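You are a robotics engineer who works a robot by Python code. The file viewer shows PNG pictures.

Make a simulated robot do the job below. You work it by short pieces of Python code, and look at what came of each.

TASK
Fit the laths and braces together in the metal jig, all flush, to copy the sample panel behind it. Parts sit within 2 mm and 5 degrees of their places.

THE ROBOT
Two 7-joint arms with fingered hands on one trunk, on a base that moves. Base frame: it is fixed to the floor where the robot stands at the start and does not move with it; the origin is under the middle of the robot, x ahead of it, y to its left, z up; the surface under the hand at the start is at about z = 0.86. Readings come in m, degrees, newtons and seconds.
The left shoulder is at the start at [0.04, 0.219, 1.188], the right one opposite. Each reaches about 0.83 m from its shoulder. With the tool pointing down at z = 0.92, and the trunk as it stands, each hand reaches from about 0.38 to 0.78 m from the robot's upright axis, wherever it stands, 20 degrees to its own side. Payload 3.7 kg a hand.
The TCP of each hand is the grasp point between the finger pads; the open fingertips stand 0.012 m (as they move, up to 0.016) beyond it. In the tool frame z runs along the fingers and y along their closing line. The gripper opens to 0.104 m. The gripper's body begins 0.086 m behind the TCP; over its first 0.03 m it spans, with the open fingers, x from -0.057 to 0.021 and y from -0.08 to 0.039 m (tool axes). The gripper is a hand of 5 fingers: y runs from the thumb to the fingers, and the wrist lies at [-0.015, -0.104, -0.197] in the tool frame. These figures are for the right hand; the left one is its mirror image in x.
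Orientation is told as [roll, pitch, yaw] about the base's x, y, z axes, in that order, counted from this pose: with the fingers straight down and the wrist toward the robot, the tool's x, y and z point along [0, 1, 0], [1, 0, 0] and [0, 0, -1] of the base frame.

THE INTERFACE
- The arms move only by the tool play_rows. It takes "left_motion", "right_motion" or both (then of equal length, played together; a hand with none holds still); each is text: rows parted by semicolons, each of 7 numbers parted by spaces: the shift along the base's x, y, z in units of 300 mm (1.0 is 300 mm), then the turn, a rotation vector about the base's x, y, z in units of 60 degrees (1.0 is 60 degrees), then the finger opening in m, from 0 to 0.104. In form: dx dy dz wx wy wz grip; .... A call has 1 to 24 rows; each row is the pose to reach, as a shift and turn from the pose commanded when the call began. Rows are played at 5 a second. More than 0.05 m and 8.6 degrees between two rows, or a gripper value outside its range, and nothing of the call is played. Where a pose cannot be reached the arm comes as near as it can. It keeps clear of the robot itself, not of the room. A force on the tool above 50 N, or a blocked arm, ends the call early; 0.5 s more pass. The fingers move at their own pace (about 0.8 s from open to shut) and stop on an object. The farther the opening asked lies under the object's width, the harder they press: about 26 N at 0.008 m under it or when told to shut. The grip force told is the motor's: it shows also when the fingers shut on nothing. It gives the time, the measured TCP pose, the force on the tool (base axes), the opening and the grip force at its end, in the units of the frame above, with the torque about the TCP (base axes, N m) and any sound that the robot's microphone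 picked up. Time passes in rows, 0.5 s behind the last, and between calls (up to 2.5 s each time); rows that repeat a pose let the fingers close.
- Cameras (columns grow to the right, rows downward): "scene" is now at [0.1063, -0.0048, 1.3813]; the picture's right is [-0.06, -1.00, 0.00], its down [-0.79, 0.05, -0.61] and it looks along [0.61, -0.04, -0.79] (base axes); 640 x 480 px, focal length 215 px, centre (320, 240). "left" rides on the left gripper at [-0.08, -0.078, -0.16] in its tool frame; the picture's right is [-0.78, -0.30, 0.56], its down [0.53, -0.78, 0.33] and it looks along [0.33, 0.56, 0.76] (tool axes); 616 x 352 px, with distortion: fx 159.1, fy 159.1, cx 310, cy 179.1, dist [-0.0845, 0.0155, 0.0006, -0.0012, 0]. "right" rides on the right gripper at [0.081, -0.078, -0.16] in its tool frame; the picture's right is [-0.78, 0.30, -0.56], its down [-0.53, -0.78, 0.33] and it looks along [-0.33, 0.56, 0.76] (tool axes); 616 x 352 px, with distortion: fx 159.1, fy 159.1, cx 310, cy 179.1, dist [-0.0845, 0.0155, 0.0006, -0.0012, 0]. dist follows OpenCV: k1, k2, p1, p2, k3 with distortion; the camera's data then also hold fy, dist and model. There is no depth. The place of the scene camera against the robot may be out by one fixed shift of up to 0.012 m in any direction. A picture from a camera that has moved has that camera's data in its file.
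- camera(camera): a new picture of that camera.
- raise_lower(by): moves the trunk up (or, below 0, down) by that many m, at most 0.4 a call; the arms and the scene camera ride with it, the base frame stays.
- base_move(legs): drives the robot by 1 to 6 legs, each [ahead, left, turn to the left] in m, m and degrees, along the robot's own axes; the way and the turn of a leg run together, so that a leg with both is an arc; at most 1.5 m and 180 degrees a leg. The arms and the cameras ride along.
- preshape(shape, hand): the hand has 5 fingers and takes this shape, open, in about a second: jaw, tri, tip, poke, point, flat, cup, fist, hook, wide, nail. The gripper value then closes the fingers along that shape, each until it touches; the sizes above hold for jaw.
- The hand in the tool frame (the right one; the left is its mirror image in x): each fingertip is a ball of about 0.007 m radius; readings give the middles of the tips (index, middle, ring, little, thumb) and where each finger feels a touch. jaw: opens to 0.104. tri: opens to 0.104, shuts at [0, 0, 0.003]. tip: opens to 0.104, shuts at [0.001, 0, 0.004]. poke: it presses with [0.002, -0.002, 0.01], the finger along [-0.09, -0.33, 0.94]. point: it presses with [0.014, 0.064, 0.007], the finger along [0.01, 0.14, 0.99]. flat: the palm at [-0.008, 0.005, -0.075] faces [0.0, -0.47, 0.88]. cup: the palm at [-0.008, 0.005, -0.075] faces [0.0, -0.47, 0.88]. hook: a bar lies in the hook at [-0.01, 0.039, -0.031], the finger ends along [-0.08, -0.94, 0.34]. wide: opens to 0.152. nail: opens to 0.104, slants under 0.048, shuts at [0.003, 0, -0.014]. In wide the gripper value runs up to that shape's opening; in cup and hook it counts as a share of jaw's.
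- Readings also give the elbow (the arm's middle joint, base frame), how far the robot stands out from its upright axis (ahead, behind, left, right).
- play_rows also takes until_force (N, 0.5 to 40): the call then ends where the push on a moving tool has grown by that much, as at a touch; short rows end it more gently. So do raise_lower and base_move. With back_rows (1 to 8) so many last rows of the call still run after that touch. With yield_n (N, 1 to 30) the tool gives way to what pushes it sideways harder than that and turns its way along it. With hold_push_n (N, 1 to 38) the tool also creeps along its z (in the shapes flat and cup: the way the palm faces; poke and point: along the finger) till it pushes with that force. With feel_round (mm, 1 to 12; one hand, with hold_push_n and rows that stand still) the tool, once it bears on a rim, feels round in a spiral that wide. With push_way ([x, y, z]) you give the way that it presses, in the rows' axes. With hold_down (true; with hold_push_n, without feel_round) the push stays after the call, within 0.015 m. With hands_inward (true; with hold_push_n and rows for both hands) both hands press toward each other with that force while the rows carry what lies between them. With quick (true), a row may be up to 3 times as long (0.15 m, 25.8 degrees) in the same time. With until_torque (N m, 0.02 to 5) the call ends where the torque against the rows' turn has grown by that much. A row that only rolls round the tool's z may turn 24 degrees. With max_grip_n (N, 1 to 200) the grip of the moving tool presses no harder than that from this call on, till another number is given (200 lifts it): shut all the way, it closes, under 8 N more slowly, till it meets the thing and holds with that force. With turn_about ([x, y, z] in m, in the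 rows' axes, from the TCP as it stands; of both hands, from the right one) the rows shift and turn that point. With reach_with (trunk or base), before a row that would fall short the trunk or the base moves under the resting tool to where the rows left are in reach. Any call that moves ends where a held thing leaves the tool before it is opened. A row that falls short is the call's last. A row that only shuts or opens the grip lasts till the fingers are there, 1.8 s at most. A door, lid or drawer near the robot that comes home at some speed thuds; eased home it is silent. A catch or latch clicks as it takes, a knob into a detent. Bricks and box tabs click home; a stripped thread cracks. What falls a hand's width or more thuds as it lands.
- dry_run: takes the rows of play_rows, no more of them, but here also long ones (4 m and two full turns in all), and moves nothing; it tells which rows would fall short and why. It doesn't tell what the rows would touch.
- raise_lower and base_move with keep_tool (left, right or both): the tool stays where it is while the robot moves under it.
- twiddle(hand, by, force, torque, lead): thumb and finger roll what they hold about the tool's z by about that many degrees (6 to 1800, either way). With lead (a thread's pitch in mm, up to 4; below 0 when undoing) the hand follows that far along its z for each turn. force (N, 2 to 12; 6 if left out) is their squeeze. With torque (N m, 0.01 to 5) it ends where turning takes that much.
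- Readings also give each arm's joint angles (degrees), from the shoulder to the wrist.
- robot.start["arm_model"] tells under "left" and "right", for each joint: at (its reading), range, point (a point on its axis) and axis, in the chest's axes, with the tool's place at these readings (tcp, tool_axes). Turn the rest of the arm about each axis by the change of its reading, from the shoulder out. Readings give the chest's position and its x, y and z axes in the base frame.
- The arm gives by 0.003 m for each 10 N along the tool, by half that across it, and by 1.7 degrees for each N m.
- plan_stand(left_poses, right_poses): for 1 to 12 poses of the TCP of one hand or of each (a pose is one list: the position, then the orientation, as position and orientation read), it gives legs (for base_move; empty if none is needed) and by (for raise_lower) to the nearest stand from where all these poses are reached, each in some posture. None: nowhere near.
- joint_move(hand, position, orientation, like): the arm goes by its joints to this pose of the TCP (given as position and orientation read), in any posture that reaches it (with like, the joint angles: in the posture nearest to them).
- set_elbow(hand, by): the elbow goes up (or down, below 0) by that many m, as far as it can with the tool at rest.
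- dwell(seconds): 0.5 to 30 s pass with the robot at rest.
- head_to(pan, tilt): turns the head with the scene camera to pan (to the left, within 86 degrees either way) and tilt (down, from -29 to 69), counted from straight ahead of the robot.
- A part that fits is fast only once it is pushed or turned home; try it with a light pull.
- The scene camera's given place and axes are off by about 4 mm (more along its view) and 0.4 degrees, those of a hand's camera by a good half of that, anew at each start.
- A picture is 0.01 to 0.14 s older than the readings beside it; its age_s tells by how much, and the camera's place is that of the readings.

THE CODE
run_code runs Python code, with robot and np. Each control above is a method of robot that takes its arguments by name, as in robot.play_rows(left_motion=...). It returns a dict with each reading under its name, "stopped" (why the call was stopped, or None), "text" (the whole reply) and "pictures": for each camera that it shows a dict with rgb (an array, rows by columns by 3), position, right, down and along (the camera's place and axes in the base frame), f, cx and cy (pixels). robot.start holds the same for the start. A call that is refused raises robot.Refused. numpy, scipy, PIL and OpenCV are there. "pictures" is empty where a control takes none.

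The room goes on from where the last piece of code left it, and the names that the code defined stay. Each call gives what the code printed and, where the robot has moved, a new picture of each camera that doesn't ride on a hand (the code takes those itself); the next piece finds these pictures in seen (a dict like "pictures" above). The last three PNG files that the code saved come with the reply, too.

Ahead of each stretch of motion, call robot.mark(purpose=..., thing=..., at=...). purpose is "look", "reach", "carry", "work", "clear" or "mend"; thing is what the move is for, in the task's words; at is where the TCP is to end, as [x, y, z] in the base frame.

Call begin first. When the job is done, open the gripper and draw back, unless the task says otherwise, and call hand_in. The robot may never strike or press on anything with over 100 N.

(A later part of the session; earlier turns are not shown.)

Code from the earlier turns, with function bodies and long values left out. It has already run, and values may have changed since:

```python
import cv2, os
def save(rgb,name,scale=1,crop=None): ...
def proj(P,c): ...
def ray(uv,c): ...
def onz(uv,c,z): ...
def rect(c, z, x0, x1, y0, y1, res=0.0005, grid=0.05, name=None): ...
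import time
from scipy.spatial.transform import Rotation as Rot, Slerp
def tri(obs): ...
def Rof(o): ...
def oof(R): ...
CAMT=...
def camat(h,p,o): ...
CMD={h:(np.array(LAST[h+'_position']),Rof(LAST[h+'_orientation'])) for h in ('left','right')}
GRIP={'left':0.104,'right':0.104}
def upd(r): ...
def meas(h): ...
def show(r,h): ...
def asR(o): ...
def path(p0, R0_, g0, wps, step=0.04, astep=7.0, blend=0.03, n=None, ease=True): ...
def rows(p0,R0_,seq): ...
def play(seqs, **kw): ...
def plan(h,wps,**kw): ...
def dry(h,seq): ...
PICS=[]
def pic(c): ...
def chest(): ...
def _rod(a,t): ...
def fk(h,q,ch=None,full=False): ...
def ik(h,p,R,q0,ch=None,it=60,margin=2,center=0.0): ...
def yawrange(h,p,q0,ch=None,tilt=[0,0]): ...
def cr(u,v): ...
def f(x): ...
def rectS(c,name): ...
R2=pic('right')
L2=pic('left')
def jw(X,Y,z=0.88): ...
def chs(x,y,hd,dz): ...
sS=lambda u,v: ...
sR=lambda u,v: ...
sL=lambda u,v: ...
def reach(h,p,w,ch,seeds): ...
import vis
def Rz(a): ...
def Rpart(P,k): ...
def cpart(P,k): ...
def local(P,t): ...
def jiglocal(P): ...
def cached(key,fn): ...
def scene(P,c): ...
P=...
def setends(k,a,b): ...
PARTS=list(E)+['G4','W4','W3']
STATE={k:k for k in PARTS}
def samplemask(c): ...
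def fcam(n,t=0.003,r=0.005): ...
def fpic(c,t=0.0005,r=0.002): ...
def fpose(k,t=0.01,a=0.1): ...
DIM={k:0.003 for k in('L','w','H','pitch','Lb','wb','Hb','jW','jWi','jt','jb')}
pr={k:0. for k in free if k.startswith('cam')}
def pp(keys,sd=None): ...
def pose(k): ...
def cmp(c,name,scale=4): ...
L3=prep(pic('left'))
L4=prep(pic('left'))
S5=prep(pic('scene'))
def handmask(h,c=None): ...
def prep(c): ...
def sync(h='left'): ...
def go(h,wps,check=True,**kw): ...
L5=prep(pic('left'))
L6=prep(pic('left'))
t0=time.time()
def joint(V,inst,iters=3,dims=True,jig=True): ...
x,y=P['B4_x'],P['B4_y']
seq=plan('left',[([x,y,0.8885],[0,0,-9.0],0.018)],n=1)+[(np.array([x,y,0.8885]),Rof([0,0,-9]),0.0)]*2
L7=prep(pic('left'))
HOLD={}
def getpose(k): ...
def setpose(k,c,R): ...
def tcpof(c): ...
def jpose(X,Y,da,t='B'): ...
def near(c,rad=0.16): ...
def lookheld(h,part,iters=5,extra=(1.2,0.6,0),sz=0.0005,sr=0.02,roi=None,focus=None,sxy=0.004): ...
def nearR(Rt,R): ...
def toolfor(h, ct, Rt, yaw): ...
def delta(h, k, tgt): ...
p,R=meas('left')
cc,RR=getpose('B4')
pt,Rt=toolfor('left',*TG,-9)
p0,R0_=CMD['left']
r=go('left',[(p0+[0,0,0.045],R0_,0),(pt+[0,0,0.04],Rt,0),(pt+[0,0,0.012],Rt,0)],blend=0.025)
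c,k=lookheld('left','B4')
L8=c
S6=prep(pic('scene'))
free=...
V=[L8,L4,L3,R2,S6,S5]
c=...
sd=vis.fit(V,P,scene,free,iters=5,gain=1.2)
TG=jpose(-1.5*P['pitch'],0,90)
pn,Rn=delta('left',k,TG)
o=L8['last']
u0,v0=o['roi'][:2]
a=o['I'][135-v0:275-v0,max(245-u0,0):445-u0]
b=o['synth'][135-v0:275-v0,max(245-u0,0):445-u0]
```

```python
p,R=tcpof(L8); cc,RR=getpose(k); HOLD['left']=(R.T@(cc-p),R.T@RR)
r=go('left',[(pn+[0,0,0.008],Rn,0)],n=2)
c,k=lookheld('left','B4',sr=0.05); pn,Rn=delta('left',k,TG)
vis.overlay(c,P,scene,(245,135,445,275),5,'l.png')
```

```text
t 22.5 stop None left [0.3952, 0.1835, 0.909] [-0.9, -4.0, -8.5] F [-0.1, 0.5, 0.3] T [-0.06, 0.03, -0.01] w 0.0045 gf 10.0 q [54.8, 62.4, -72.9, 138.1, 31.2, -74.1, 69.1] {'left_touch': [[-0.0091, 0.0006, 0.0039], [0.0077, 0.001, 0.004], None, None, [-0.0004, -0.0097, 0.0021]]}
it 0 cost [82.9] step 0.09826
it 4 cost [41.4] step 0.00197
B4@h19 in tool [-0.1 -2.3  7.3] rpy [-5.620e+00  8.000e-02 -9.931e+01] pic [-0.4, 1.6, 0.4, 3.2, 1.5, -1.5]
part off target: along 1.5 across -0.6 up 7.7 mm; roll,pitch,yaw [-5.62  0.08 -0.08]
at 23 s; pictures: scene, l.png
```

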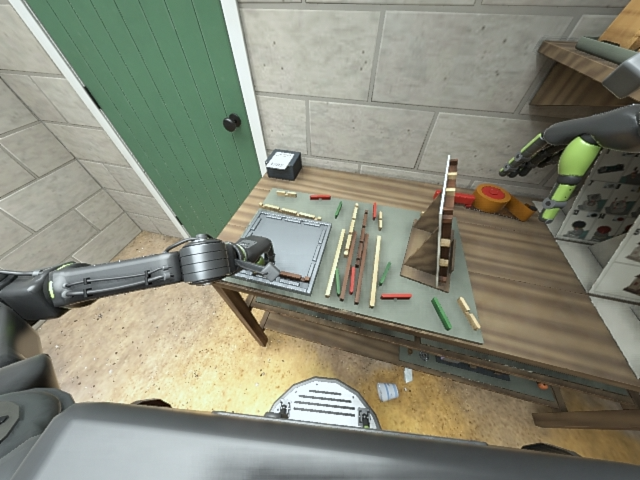

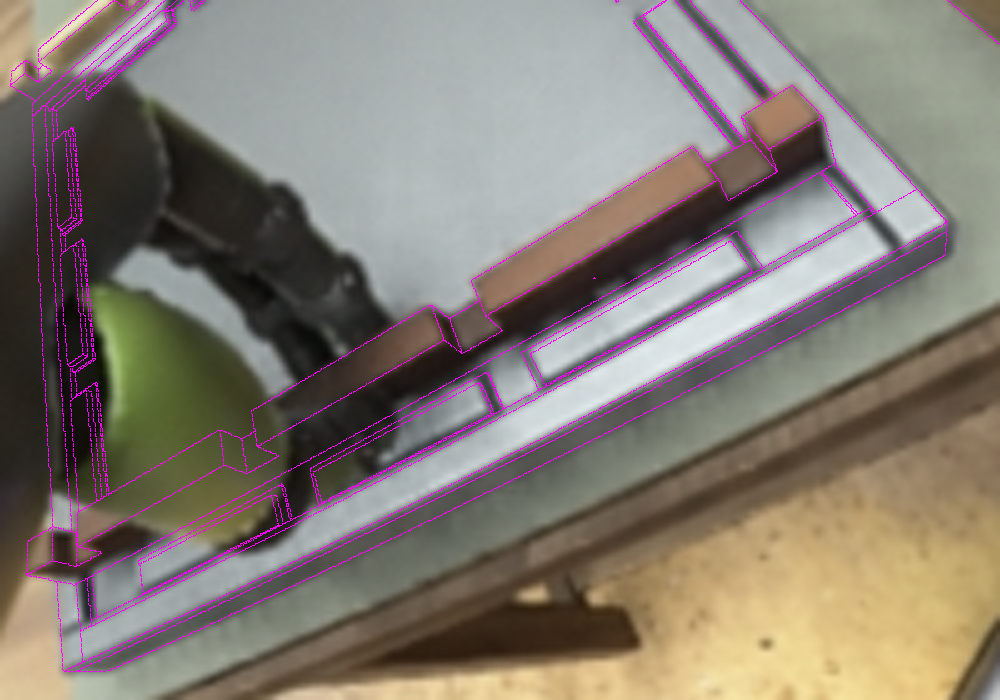

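```python
L9=c; ims=[]
for cc_,kk in((L7,'B4@h15'),(L8,'B4@h17'),(L9,'B4@h19')):
    ims.append(cv2.resize((255*(cc_['rgb'][140:215,315:420]/255.)**0.6).astype(np.uint8),None,fx=6,fy=6,interpolation=cv2.INTER_CUBIC))
P2=dict(P); P2[k+'_r']=np.radians(4)
vis.fit([L9],P2,scene,{**fpose(k,0.004,0.05),k+'_z':0.0005,k+'_p':0.03},iters=4,focus={k})
ims.append(vis.overlay(L9,P2,scene,(315,140,420,215),6))
save(np.concatenate([np.concatenate(ims[:2],1),np.concatenate(ims[2:],1)],0),'l.png')
```

```text
it 0 cost [113.6] step 0.00203
it 3 cost [93.2] step 0.00015
at 23 s; pictures: l.png
```

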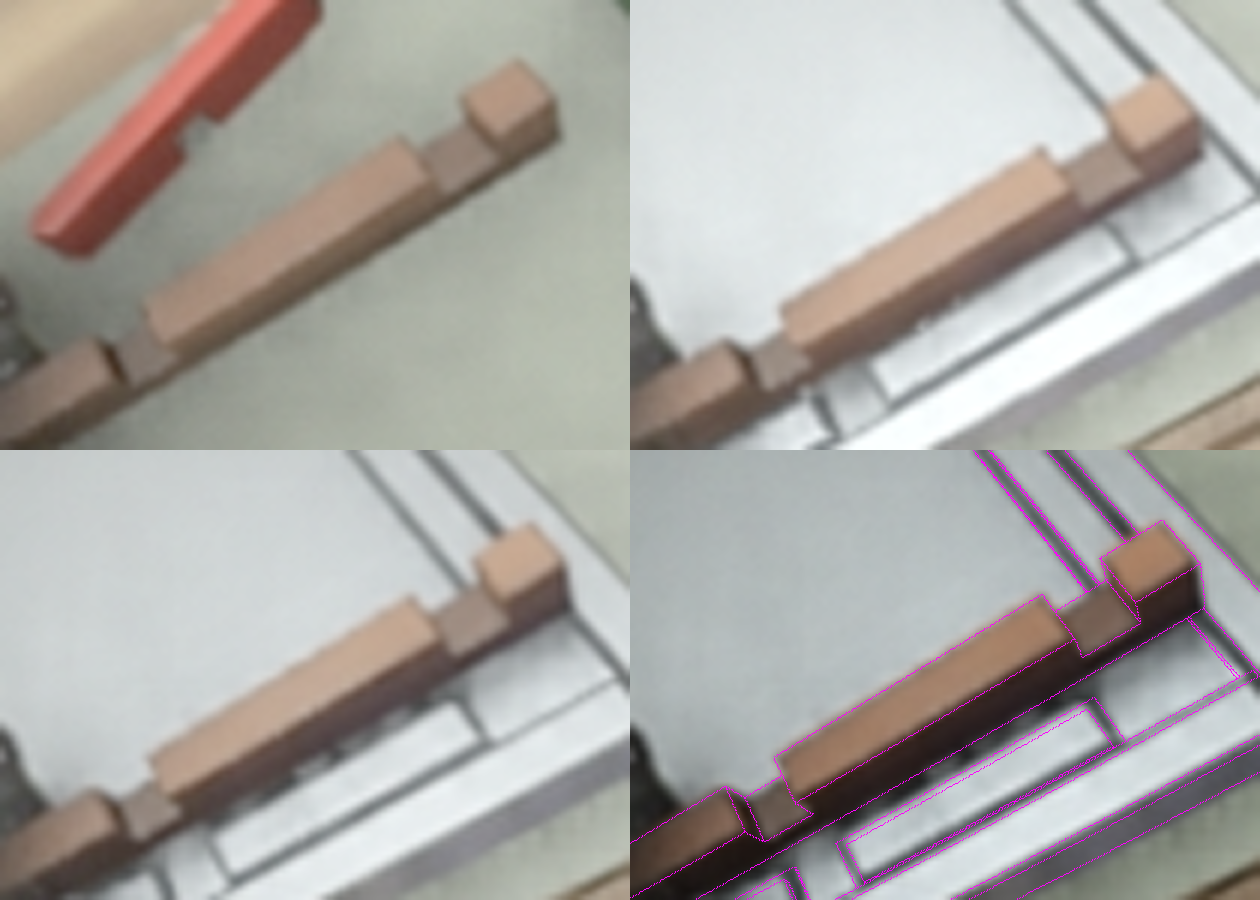

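```python
P[k+'_r']=np.radians(-1.5)
vis.fit([L9],P,scene,{**fpose(k,0.004,0.05),k+'_z':0.0005,k+'_p':0.03},iters=4,focus={k})
P[k+'_r']=0.; pn,Rn=delta('left',k,TG); print(pn,oof(Rn))
seq=plan('left',[(pn+[0,0,0.0065],Rn,0)],n=1)+[(pn+[0,0,z],Rn,0) for z in np.arange(0.005,-0.0031,-0.0015)]
r=play({'left':seq},until_force=3)
c,k=lookheld('left','B4',sr=0.02); pn2,Rn2=delta('left',k,TG)
vis.overlay(c,P,scene,(245,135,445,275),5,'l.png')
```

```text
it 0 cost [92.6] step 0.00041
it 3 cost [76.7] step 0.00021
part off target: along 1.5 across 0.0 up 7.9 mm; roll,pitch,yaw [-0.    0.35  0.03]
[0.39661987 0.18521217 0.90094903] [-1.21008539 -4.1617504  -8.57965954]
t 24.3 stop stopped in row 6 (left hand): the force on the tool changed by as much as was asked; the commanded pose now lies on the row's line, as far along as the tool got left [0.395, 0.1867, 0.9035] [-0.9, -3.9, -8.5] F [0.6, -1.1, 0.9] T [-0.02, 0.01, -0.02] w 0.0039 gf 10.3 q [53.9, 62.9, -73.2, 137.8, 30.3, -73.1, 69.1] {'left_touch': [[-0.0085, 0.0015, 0.0038], [0.0081, 0.0015, 0.0044], None, None, [-0.001, -0.0098, 0.0034]]}
it 0 cost [66.8] step 0.04855
it 4 cost [42.6] step 0.00028
B4@h20 in tool [-1.1 -1.6  6.9] rpy [ -2.06  -0.21 -99.27] pic [0.6, 1.8, 0.1, -2.0, 0.9, 1.1]
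part off target: along -0.3 across 0.3 up 2.1 mm; roll,pitch,yaw [-2.06 -0.21 -0.05]
at 24 s; pictures: scene, l.png
```

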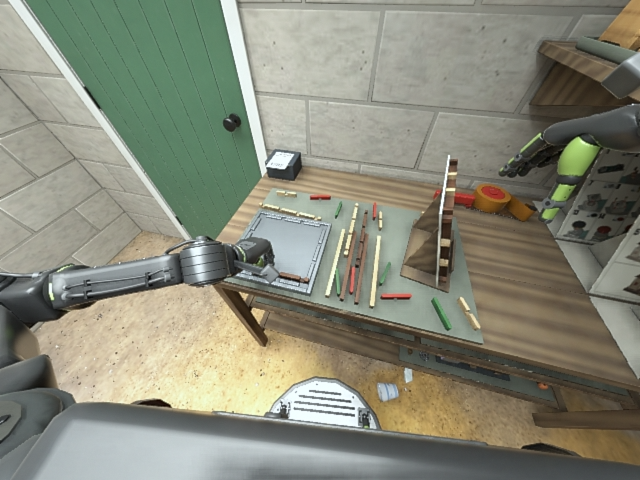

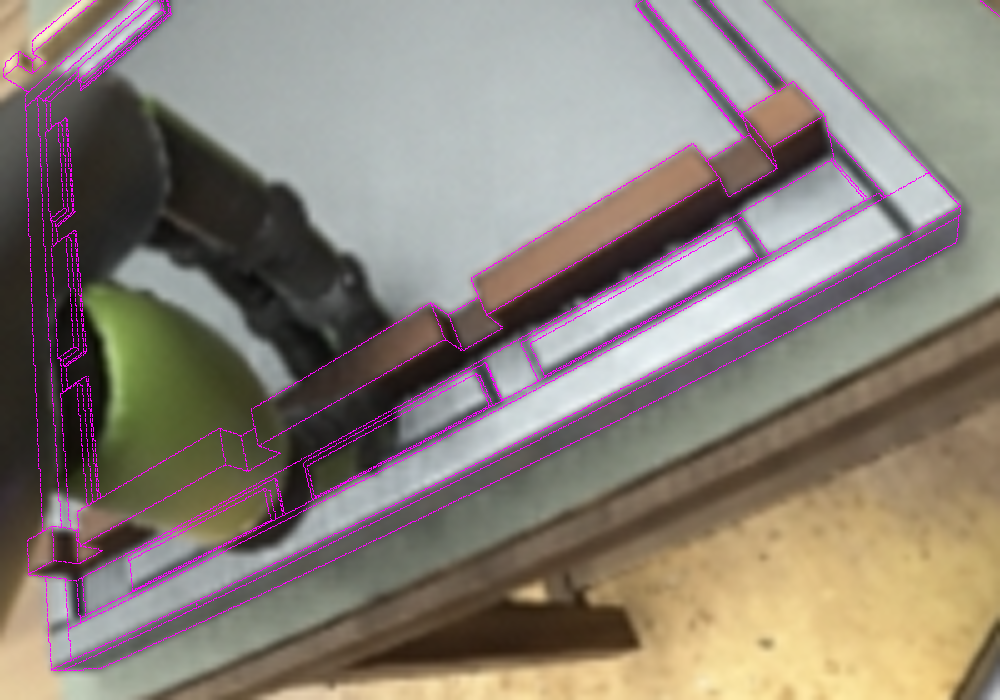

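```python
robot.mark(purpose='work',thing='dark lower lath',at=(CMD['left'][0]-[0,0,0.002]).round(4).tolist())
p,R=CMD['left']
r=play({'left':[(p,R,0)]*4},hold_push_n=6,push_way=[0,0,-1]); print(r['text'][-400:]); print(r['left_fingertips'])
c,k=lookheld('left','B4',sr=0.02); pn2,Rn2=delta('left',k,TG)
```

```text
t 25.2 stop None left [0.3949, 0.1864, 0.9033] [-0.9, -4.0, -8.7] F [0.1, 0.8, 6.8] T [0.01, 0.13, -0.03] w 0.004 gf 9.8 q [53.8, 62.7, -73.1, 137.6, 30.3, -73.0, 69.0] {'left_mean force': [-0.24, 0.78, 4.73], 'left_touch': [[-0.0085, 0.0009, 0.0046], [0.0077, 0.0001, 0.0041], None, None, [-0.0017, -0.0124, 0.0064]], 'right_mean force': [-0.15, -0.08, 0.53]}
, -0.5081, 1.1948]
left joints allow a turn about the tool's z of: [240.0, -90.0]
trunk travel left (down, up): [-0.424, 0.048]
robot x, y, heading: [0.0042, 0.0021, 0.2]
stands out: [0.493, 0.328, 0.558, 0.584]
chest position: [0.0008, 0.0014, 1.1864]
chest axes: [[1.0, 0.005, -0.0007], [-0.005, 1.0, 0.0004], [0.0007, -0.0004, 1.0]]
head pan, tilt: [4.9, 50.0]
stops so far: 1, the hardest at 56 N
[[-0.0094, 0.0062, 0.004], [0.0086, 0.0055, 0.0035], [0.0249, -0.0033, -0.0663], [0.037, -0.0056, -0.0708], [-0.0018, -0.0144, 0.0021]]
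it 0 cost [58.5] step 0.01854
it 4 cost [40.1] step 0.00111
B4@h21 in tool [-1.  -1.4  7. ] rpy [ -1.22  -0.2  -99.34] pic [0.2, 1.8, 0.1, -1.8, 0.1, 1.3]
part off target: along -0.1 across 0.2 up 1.9 mm; roll,pitch,yaw [-1.22 -0.2  -0.12]
at 25 s; pictures: scene
```

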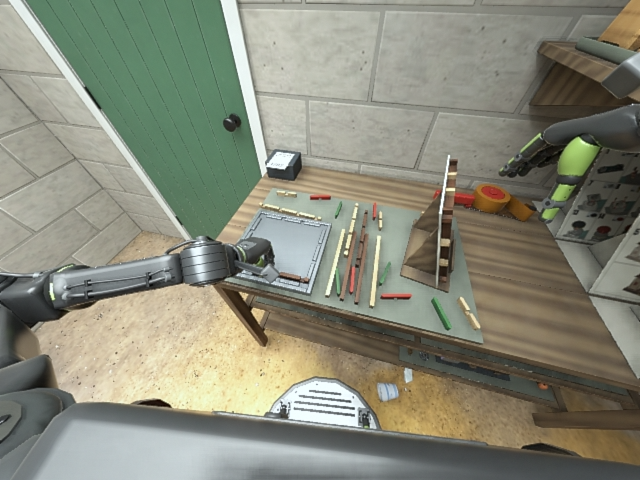

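```python
p,R=meas('left'); sync()
robot.mark(purpose='clear',thing='dark lower lath',at=(p+[0.015,0,0.04]).round(4).tolist())
r=play({'left':[(p+[0,0,0.0008],R,0.02),(p+[0,0,0.0008],R,0.02),(p+[0,0,0.008],R,0.02),(p+[0.003,0,0.025],R,0.02),(p+[0.015,0,0.04],R,0.02)]})
STATE['B4']='B4@j'; setpose('B4@j',*TG)
def checkplaced(h,k,tgt,show_=True,roi=(245,110,470,300),free_z=0.003):
    c=prep(pic(h))
    vis.fit([c],P,scene,{**fpic(c,0.0015,0.003),**fpose(k,0.002,0.02),k+'_z':free_z,k+'_p':0.02},iters=5,extra=[1.2,0.6,0],focus=near(c)|{k},gain=1.2)
    cc,RR=getpose(k); ct,Rt=tgt; Rt=nearR(Rt,RR)
    print(k,'off: along %.1f across %.1f up %.1f mm; rpy'%tuple(Rt.T@(cc-ct)*1000),Rot.from_matrix(Rt.T@RR).as_rotvec(degrees=True).round(2))
    if show_: vis.overlay(c,P,scene,roi,4,'l.png')
    return c
L10=checkplaced('left','B4@j',TG)
```

```text
t 27.9 stop None left [0.4099, 0.1854, 0.9409] [-1.3, -4.4, -8.6] F [0.9, -0.7, -0.1] T [0.01, 0.04, 0.02] w 0.0196 gf 0.0 q [58.9, 62.2, -69.1, 137.1, 38.5, -75.7, 66.0] {}
it 0 cost [49.6] step 0.00798
it 4 cost [45.9] step 0.00013
B4@j off: along -0.8 across 0.3 up -1.3 mm; rpy [-0.   -0.04 -0.09]
at 28 s; pictures: scene, l.png
```

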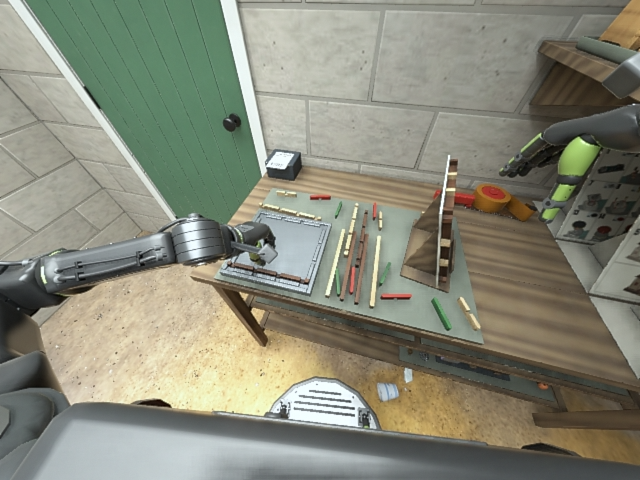

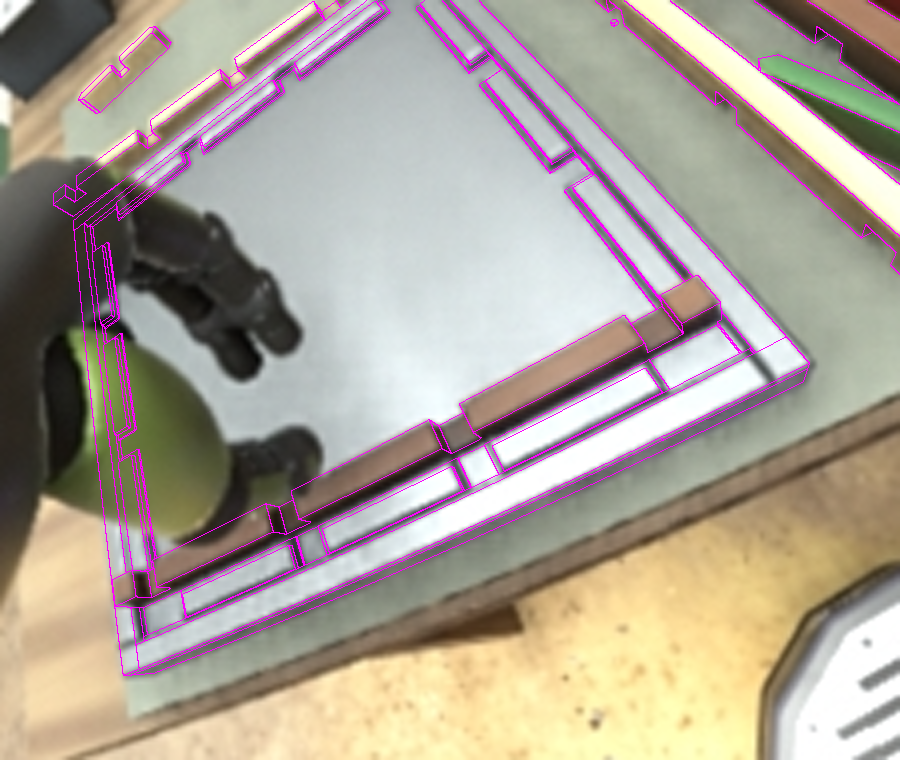

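```python
P['B4@j_z']=0.;P['B4@j_p']=0.;P['jt']=0.012;P['jh']=0.006;P['jhb']=0.0045
free={**fpose('J'),**{n:0.002 for n in('jW','jWi','jt','jb','jh','jhb','jc','jg')},**fpose('B4@j',0.002,0.02)}
S7=prep(pic('scene')); R3=prep(pic('right'))
V=[L10,L4,L3,R3,S7]
for c in V: free.update(fpic(c,0.001,0.002))
sd=vis.fit(V,P,scene,free,iters=4,gain=1.2)
pp(('jW','jWi','jt','jb','jh','jhb','jc','jg')); print(pose('J'),pose('B4@j'),jpose(-1.5*P['pitch'],0,90)[0])
def toolplane(c,tcp,x0=0.,res=0.00025):
    p,R=tcp; ys=np.arange(-0.08,0.06,res); zs=np.arange(-0.09,0.025,res); Y,Z=np.meshgrid(ys,zs)
    uv=proj(p+np.stack([np.full_like(Y,x0),Y,Z],-1)@R.T,vis.fixed(c,P)).astype(np.float32)
    im=cv2.remap(c['rgb'],uv[...,0],uv[...,1],cv2.INTER_CUBIC); im=np.ascontiguousarray((255*(im/255.)**0.6).astype(np.uint8))
    for y in np.arange(-0.07,0.06,0.01):
        for z in np.arange(-0.08,0.025,0.01): cv2.drawMarker(im,(int((y+0.08)/res),int((z+0.09)/res)),(255,0,0) if abs(y)+abs(z)<1e-6 else (0,255,255),0,6,1)
    return im
save(np.concatenate([toolplane(L10,L10['tcp']),toolplane(R3,L10['tcp'])],1),'l.png'); print(L10['tips'])
```

```text
it 0 cost [44.5, 28.5, 34.9, 84.7, 62.1] step 0.00133
it 3 cost [44.2, 27.9, 34.4, 58.9, 62.0] step 0.00023
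{'jW': 253.06, 'jWi': 230.83, 'jt': 12.66, 'jb': 10.84, 'jh': 5.35, 'jhb': 3.83, 'jc': 2.33, 'jg': 10.03}
('J', 0.4915, 0.171, -9.24) ('B4@j', 0.3932, 0.1862, 80.66) [0.39370921 0.18692297 0.89373871]
[[-0.009   0.0167  0.0042]
 [ 0.008   0.0174  0.0047]
 [ 0.0252 -0.0067 -0.0545]
 [ 0.0358 -0.0078 -0.061 ]
 [-0.0003 -0.0193  0.0029]]
at 28 s; pictures: l.png
```

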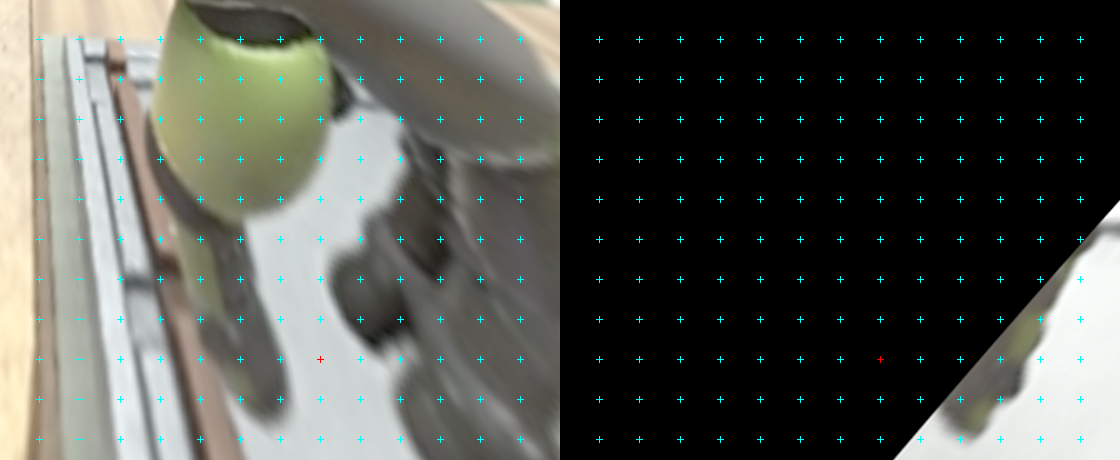

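```python
TILT=-3.5
def grasp(k,yaw,along=0.,off=0.003,dz=0.016,tilt=None):
    a=np.degrees(P[k+'_a'])+90; a=a+180*np.round((yaw-a)/180)
    R=Rof([0,TILT if tilt is None else tilt,a]); F=Rof([0,0,a])
    return np.array([P[k+'_x'],P[k+'_y'],P['zt']+dz])+F[:,0]*along+F[:,1]*off,R
def lookpart(h,part,roi=(245,110,470,300),sxy=0.003,show_=True,extra=(1.5,1,0.5,0)):
    c=prep(pic(h)); k=STATE[part]; old=(P[k+'_x'],P[k+'_y'],P[k+'_a'])
    vis.fit([c],P,scene,{**fpic(c,0.0015,0.003),**fpose(k,sxy,0.05)},iters=6,extra=list(extra),focus=near(c)|{k},gain=1.2)
    print(pose(k),'moved',np.round([(P[k+'_x']-old[0])*1e3,(P[k+'_y']-old[1])*1e3,np.degrees(P[k+'_a']-old[2])],2),'pic',[round(P['pic%d_%d'%(c['id'],i)]*1000,1) for i in range(6)])
    if show_: vis.overlay(c,P,scene,roi,3,'l.png')
    return c
def corrected(h,c,p,R):
    pm,Rm=tcpof(c); pc_,Rc=CMD[h]; dR=R@Rm.T
    return pc_+(p-pm),dR@Rc
pg,Rg=grasp('B3b',-14,along=0.015,off=0.004,dz=0.017)
robot.mark(purpose='reach',thing='light lower lath',at=pg.round(4).tolist())
p0,R0_=CMD['left']
r=go('left',[(pg+[-0.01,0,0.05],Rg,0.018),(pg+[0,0,0.022],Rg,0.018)],blend=0.03); print(r['left_fingertips'])
c=lookpart('left','B3')
```

```text
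t 30.0 stop None left [0.6537, 0.1874, 0.91] [-0.2, -3.7, -14.2] F [-0.1, 0.1, -0.5] T [0.04, 0.0, -0.02] w 0.0196 gf 0.1 q [68.9, 34.8, -70.2, 74.3, 54.6, -54.7, 26.7] {}
[[-0.0092, 0.0162, 0.004], [0.0092, 0.0159, 0.0028], [0.0252, -0.0067, -0.0545], [0.0358, -0.0078, -0.061], [0.0005, -0.0164, 0.0041]]
it 0 cost [46.6] step 0.00718
it 5 cost [24.9] step 0.00021
('B3b', 0.6458, 0.1742, -104.16) moved [ 0.14  0.04 -0.02] pic [0.9, 0.9, 0.1, 0.4, -3.3, 1.3]
at 30 s; pictures: scene, l.png
```

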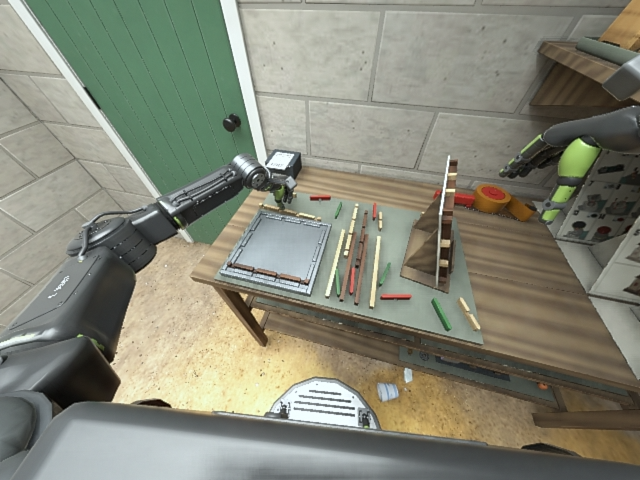

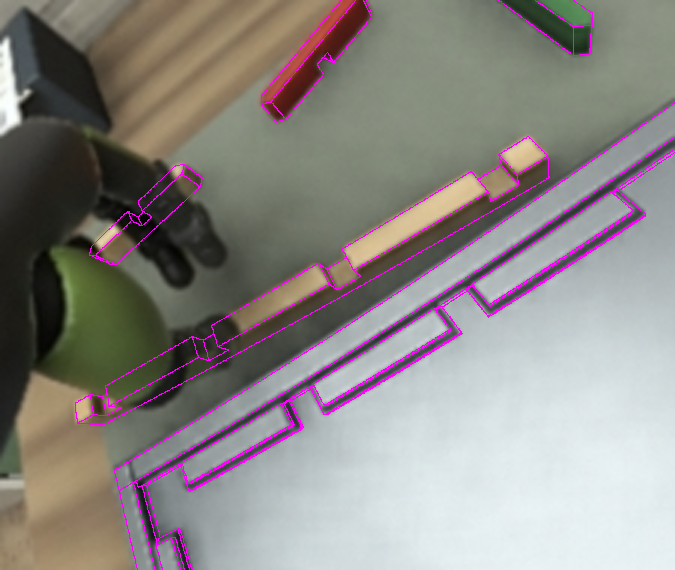

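```python
def descend(h,c,pg,Rg,force=3,step=0.004):
    p,R=corrected(h,c,pg,Rg); p0=CMD[h][0]; n=max(2,int(np.ceil((p0[2]-p[2])/step)))
    seq=[(np.r_[p[:2],p0[2]+(p[2]-p0[2])*(i+1)/n],R,GRIP[h]) for i in range(n)]
    return play({h:seq},until_force=force)
def close(h,part,f=10):
    p,R=CMD[h]; r=play({h:[(p,R,0.)]},max_grip_n=f); print(r[h+'_fingertips'])
    p,R=meas(h); cc,RR=getpose(STATE[part]); t=R.T@(cc-p); tc=r.get(h+'_touch')
    if tc and tc[4] and (tc[0] or tc[1]): t[1]=(tc[4][1]+np.mean([x[1] for x in tc[:2] if x]))/2+0.0015
    HOLD[h]=(t,R.T@RR); return r
pg,Rg=grasp('B3b',-14,along=0.015,off=0.0022,dz=0.017)
r=descend('left',c,pg,Rg)
if not r['stopped']:
    close('left','B3'); c,k=lookheld('left','B3'); vis.overlay(c,P,scene,(245,135,445,275),4,'l.png')
```

```text
t 31.7 stop None left [0.6514, 0.1849, 0.8889] [-0.3, -3.5, -14.2] F [0.1, -0.2, 0.1] T [0.01, 0.0, 0.02] w 0.02 gf 0.1 q [66.6, 34.5, -70.5, 73.9, 52.7, -52.6, 27.5] {}
t 32.8 stop None left [0.6514, 0.1846, 0.8888] [-0.3, -3.5, -14.2] F [-0.9, 0.1, 0.4] T [-0.01, -0.05, -0.01] w 0.0086 gf 10.4 q [66.6, 34.5, -70.5, 73.9, 52.7, -52.6, 27.5] {'left_mean force': [0.16, -0.1, 0.27], 'left_touch': [[-0.0085, 0.0044, 0.003], [0.0087, 0.0055, 0.0035], None, None, [0.0008, -0.0052, 0.0032]], 'right_mean force': [0.02, -0.05, -0.08]}
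[[-0.009, 0.0102, 0.0021], [0.009, 0.0104, 0.003], [0.0255, -0.0065, -0.0571], [0.0362, -0.008, -0.0637], [-0.0001, -0.0097, 0.0037]]
it 0 cost [33.4] step 0.01383
it 4 cost [25.8] step 0.00047
B3@h26 in tool [-13.    1.5   9.1] rpy [-2.0000e-02  5.4000e-01 -1.0439e+02] pic [-0.0, 1.5, 1.6, -1.1, -1.0, -0.3]
at 33 s; pictures: scene, l.png
```

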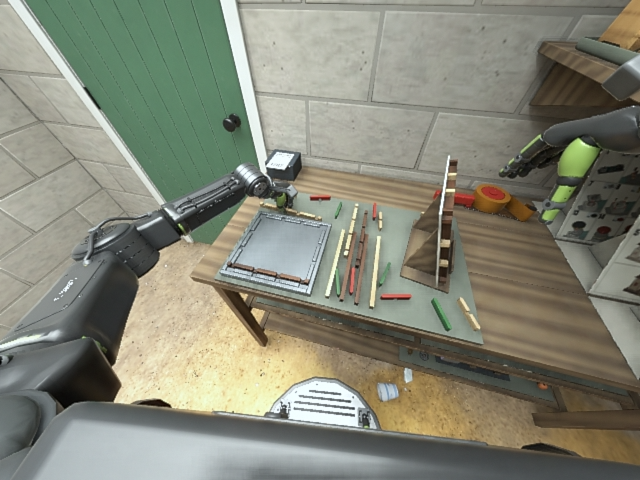

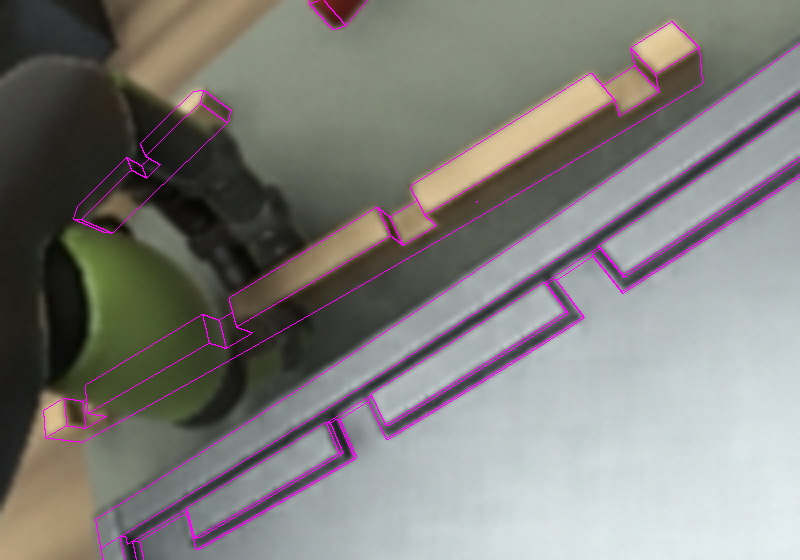

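```python
P['jt']=0.0122
def carry(h,part,TG,yaw,thing,hover=0.012,lift=0.045,over=0.04,via=[],**kw):
    pt,Rt=toolfor(h,*TG,yaw); robot.mark(purpose='carry',thing=thing,at=pt.round(4).tolist())
    p0,R0_=CMD[h]; b=BIAS[h]
    r=go(h,[(p0+[0,0,lift],R0_,0)]+via+[(pt-b+[0,0,over],Rt,0),(pt-b+[0,0,hover],Rt,0)],blend=kw.pop('blend',0.022),**kw)
    return r
BIAS={'left':np.array([-0.0005,0.002,0.0005]),'right':np.zeros(3)}
def align(h,part,TG,roi=(245,125,455,285),useroll=False,**kw):
    c,k=lookheld(h,part,**kw); 
    print('roll seen %.1f'%np.degrees(P[k+'_r'])); vis.overlay(c,P,scene,roi,4,'l.png')
    if not useroll: P[k+'_r']=0.
    return c,k,delta(h,k,TG)
TG=jpose(-0.5*P['pitch'],0,90)
carry('left','B3',TG,-9,'light lower lath')
c,k,(pn,Rn)=align('left','B3',TG)
```

```text
t 35.0 stop None left [0.4607, 0.1868, 0.9128] [-1.1, -3.8, -9.1] F [0.3, -0.3, -0.5] T [0.02, 0.03, 0.01] w 0.0082 gf 9.9 q [58.7, 57.6, -71.3, 124.8, 37.7, -69.0, 60.8] {'left_touch': [[-0.0089, 0.0053, 0.0031], [0.0093, 0.0049, 0.0029], None, None, [0.0001, -0.0046, 0.0035]]}
it 0 cost [120.1] step 0.12804
it 4 cost [54.1] step 0.01339
B3@h27 in tool [-13.    2.4   8.2] rpy [-4.990e+00 -1.000e-02 -9.898e+01] pic [-0.4, 1.5, -1.0, 0.4, -0.6, 1.2]
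roll seen -5.0
part off target: along 1.0 across 2.4 up 10.9 mm; roll,pitch,yaw [ 0.   -0.01  0.25]
at 35 s; pictures: scene, l.png
```

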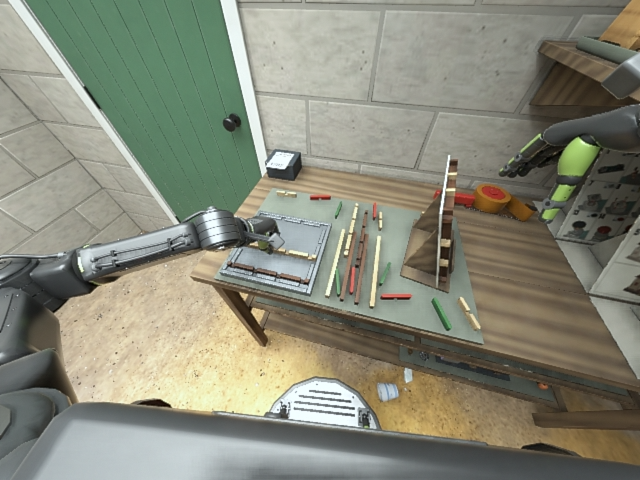

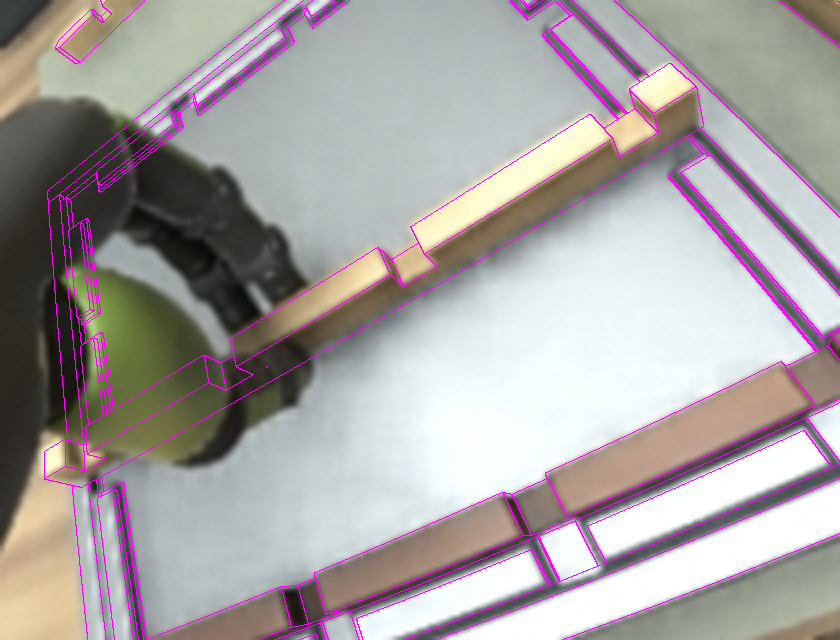

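```python
def crops(cs,roi,s=8,name='l.png',g=0.7):
    save(np.concatenate([cv2.resize((255*(c['rgb'][roi[1]:roi[3],roi[0]:roi[2]]/255.)**g).astype(np.uint8),None,fx=s,fy=s,interpolation=cv2.INTER_CUBIC) for c in cs],1),name)
crops([PICS[26],PICS[27]],(365,132,430,182),10)
```

```text
at 35 s; pictures: l.png
```

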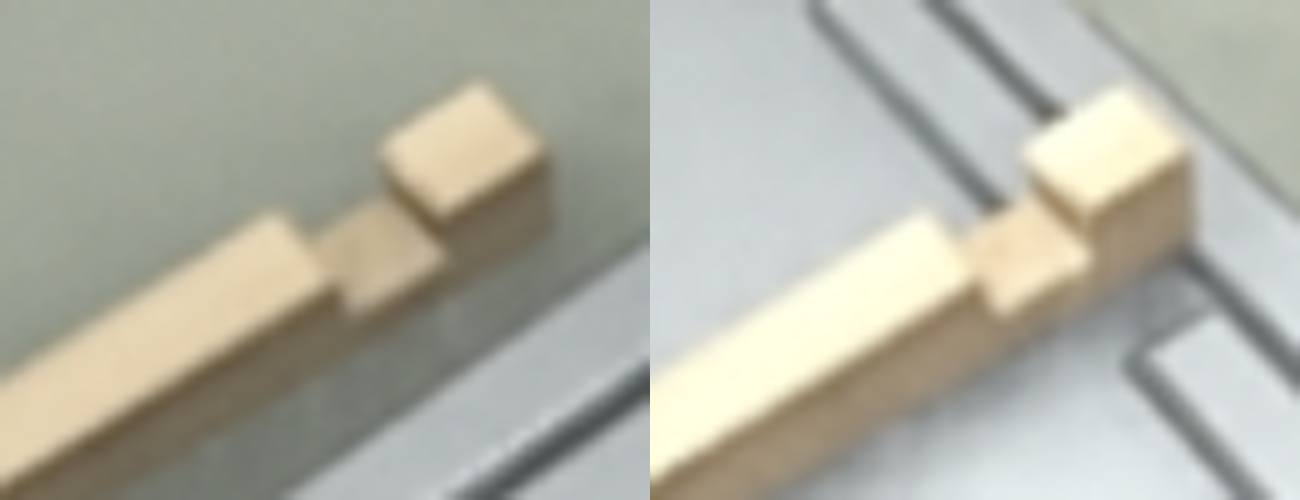

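```python
def maskbottom(c,k):
    cc,RR=getpose(k); cf=vis.fixed(c,P); Lh=(P['L'] if k[0] in'BU' else P['Lb'])/2; w=(P['w'] if k[0] in'BU' else P['wb'])/2
    s=np.sign((cf['position']-cc)@RR[:,1]); t=np.linspace(-Lh,Lh,25)
    a=proj(cc+np.c_[t,t*0+s*w,t*0-P['H']/2+0.003]@RR.T,cf); b=proj(cc+np.c_[t,t*0+s*(w+0.003),t*0-P['H']/2-0.002]@RR.T,cf)
    poly=np.r_[a,b[::-1]]; poly=poly[np.isfinite(poly).all(1)]
    cv2.fillPoly(c['mask'],[np.round(poly*8).astype(np.int32)],0,shift=3)
def fitheld(h,c,k,iters=4,extra=(1.0,0.5,0),sz=0.0005,sr=0.01,focus=None,sxy=0.004,hold=None):
    hold=hold or HOLD[h]; prep(c); m0=c['mask'].copy()
    p,R=c['tcp']; setpose(k,p+R@hold[0],R@hold[1]); foc=(focus or near(c))|{k}
    pri={k+'_r':P[k+'_r']}
    for rep in range(2):
        c['mask']=m0.copy(); maskbottom(c,k)
        p,R=tcpof(c); pri[k+'_z']=P[k+'_z']+(p+R@hold[0])[2]-cpart(P,k)[2]
        vis.fit([c],P,scene,{**fpic(c,0.001,0.003),**fpose(k,sxy,0.05),k+'_z':sz,k+'_p':0.03,k+'_r':sr},iters=iters if rep==0 else 2,extra=list(extra) if rep==0 else 0.,focus=foc,gain=1.2,prior0=pri,verbose=False)
    p,R=tcpof(c); cc,RR=getpose(k); HOLD[h]=(R.T@(cc-p),R.T@RR)
    print(k,'cost %.0f'%c['last']['cost'],'in tool',(HOLD[h][0]*1000).round(1),'z %.1f'%(P[k+'_z']*1e3),'rpy',np.degrees([P[k+'_r'],P[k+'_p'],P[k+'_a']]).round(2),'pic',[round(P['pic%d_%d'%(c['id'],i)]*1000,1) for i in range(6)])
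def lookheld(h,part,**kw):
    c=pic(h); c['id']=len(PICS)-1; k='%s@h%d'%(part,c['id']); STATE[part]=k; fitheld(h,c,k,**kw); return c,k
def align(h,part,TG,roi=(245,125,455,285),**kw):
    c,k=lookheld(h,part,**kw); vis.overlay(c,P,scene,roi,4,'l.png'); P[k+'_r']*=0.5
    return c,k,delta(h,k,TG)
c26=PICS[26]; p,R=tcpof(c26); cc,RR=getpose('B3@h26'); HOLD['left']=(R.T@(cc-p),R.T@RR)
fitheld('left',c26,'B3@h26'); fitheld('left',c,k); P[k+'_r']*=0.5; pn,Rn=delta('left',k,TG)
def insert(h,pn,Rn,start,end=-0.002,force=3,step=0.002,**kw):
    seq=[(pn+[0,0,start],Rn,0)]+[(pn+[0,0,z],Rn,0) for z in np.linspace(start,end,int(np.ceil((start-end)/step))+1)[1:]]
    return play({h:seq},until_force=force,**kw)
r=insert('left',pn,Rn,0.0095)
c,k,_=align('left','B3',TG)
```

```text
B3@h26 cost 26 in tool [-13.    1.4   9. ] z 0.3 rpy [  -0.21    0.46 -104.38] pic [-0.0, 2.1, 1.5, -3.5, -0.8, -0.7]
B3@h27 cost 53 in tool [-13.1   3.6   8.6] z 22.7 rpy [-4.400e-01 -9.000e-02 -9.914e+01] pic [-0.4, 1.5, -1.0, 0.4, -0.4, 1.1]
part off target: along 1.0 across 3.6 up 10.5 mm; roll,pitch,yaw [-0.22 -0.09  0.1 ]
t 36.9 stop None left [0.4578, 0.1883, 0.8994] [-1.1, -3.9, -9.2] F [1.1, -0.8, 1.5] T [-0.04, 0.0, -0.01] w 0.0078 gf 9.6 q [56.8, 57.9, -71.8, 124.8, 35.6, -67.8, 61.5] {'left_touch': [[-0.0078, 0.0052, 0.0038], [0.0092, 0.005, 0.0033], None, None, [0.0007, -0.0049, 0.0021]]}
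B3@h28 cost 53 in tool [-13.7   4.5   8.8] z 11.1 rpy [ -0.43  -0.32 -99.35] pic [-2.3, 2.3, 0.9, -0.3, -2.1, -1.0]
part off target: along 0.3 across -0.2 up -1.1 mm; roll,pitch,yaw [-0.22 -0.32 -0.11]
at 37 s; pictures: scene, l.png
```

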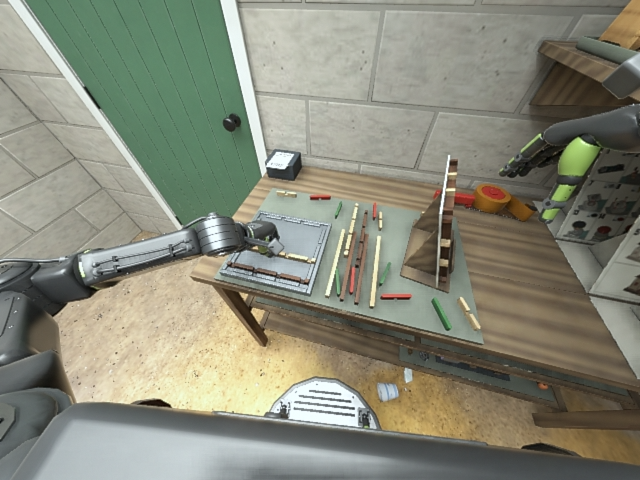

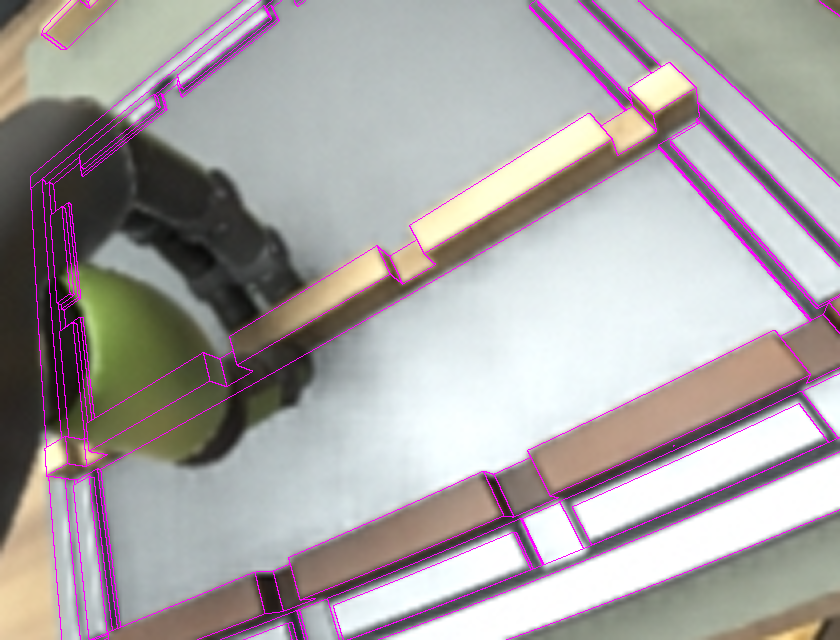

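```python
for c_ in PICS:
    if c_['name']=='left':
        p,R=c_['tcp']; Rc=np.array([c_['right'],c_['down'],c_['along']]).T
        R0c=np.array([CAMT['left'][x] for x in 'rda']).T
        print(c_['id'],(R.T@(c_['position']-p)*1000).round(1),Rot.from_matrix(R.T@Rc@R0c.T).as_rotvec(degrees=True).round(2),'cmd-meas',((c_['cmd'][0]-p)*1000).round(1),[round(P.get('pic%d_%d'%(c_['id'],i),0)*1000,1) for i in range(6)])
```

```text
1 [ -79.9  -78.9 -159.6] [ 0.  0. -0.] cmd-meas [0. 0. 0.] [0.5, -0.0, 0.2, 0.4, 0.8, -0.4]
6 [ -80.1  -77.3 -160.1] [0.07 0.01 0.05] cmd-meas [ 1.7 -4.7  0. ] [-0.3, -0.1, -0.5, -0.1, -0.6, 0.3]
10 [ -80.3  -77.7 -158.6] [ 0.06 -0.    0.04] cmd-meas [ 0.2 -1.4 -1.3] [-0.1, -0.1, -0.1, -0.4, -1.0, -1.7]
11 [ -80.2  -77.4 -160.6] [-0.   -0.06  0.11] cmd-meas [0.9 0.3 0. ] [-0.1, -0.3, -0.0, 0.5, 0.4, 1.6]
13 [ -80.5  -78.4 -159.3] [-0.19  0.02  0.1 ] cmd-meas [ 0.4 -0.6 -0.7] [0.6, -0.2, 0.4, -0.6, 0.3, -0.6]
14 [ -81.1  -77.5 -160. ] [-0.14 -0.03  0.06] cmd-meas [0. 0. 0.] [-0.2, 0.8, 0.0, 0.8, 0.3, 0.0]
15 [ -81.7  -78.4 -159.3] [-0.18 -0.11  0.01] cmd-meas [0.9 0.4 0.5] [0, 0, 0, 0, 0, 0]
16 [ -81.7  -78.4 -159.3] [-0.18 -0.11  0.01] cmd-meas [0.9 0.4 0.5] [0.7, 1.4, 1.2, 0.9, -2.6, -0.7]
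17 [ -80.6  -78.  -160.3] [ 0.07 -0.13 -0.14] cmd-meas [ 1.8 -1.6 -0.7] [1.4, 1.7, -0.1, -1.0, 0.5, -0.2]
19 [ -80.2  -77.9 -160.4] [ 0.02 -0.19  0.15] cmd-meas [ 1.2  0.2 -0.1] [-0.4, 1.6, 0.4, 3.2, 1.5, -1.5]
20 [ -81.2  -78.1 -160.3] [-0.04 -0.05  0.24] cmd-meas [0. 0. 0.] [0.6, 1.8, 0.1, -2.0, 0.9, 1.1]
21 [ -81.5  -77.6 -160.4] [ 0.04 -0.05  0.05] cmd-meas [0. 0. 0.] [0.2, 1.8, 0.1, -1.8, 0.1, 1.3]
22 [ -79.9  -76.2 -159.8] [0.08 0.04 0.04] cmd-meas [0.  1.  2.4] [0.0, 0.9, 0.5, 0.3, 3.0, -0.3]
25 [ -81.4  -77.5 -160.7] [ 0.08 -0.03  0.01] cmd-meas [-0.5  0.4  1.4] [0.9, 0.9, 0.1, 0.4, -3.3, 1.3]
26 [ -80.6  -78.6 -157.7] [-0.03  0.1  -0.02] cmd-meas [-1.7  2.9  1.6] [-0.0, 2.1, 1.5, -3.5, -0.8, -0.7]
27 [ -80.1  -77.2 -159.3] [-0.02 -0.06  0.05] cmd-meas [-1.3  0.8  0.8] [-0.4, 1.5, -1.0, 0.4, -0.4, 1.1]
28 [ -81.   -75.9 -159.3] [ 0.1  -0.09 -0.14] cmd-meas [-1.8  0.9  1.7] [-2.3, 2.3, 0.9, -0.3, -2.1, -1.0]
at 37 s; pictures: none, as the robot has not moved
```

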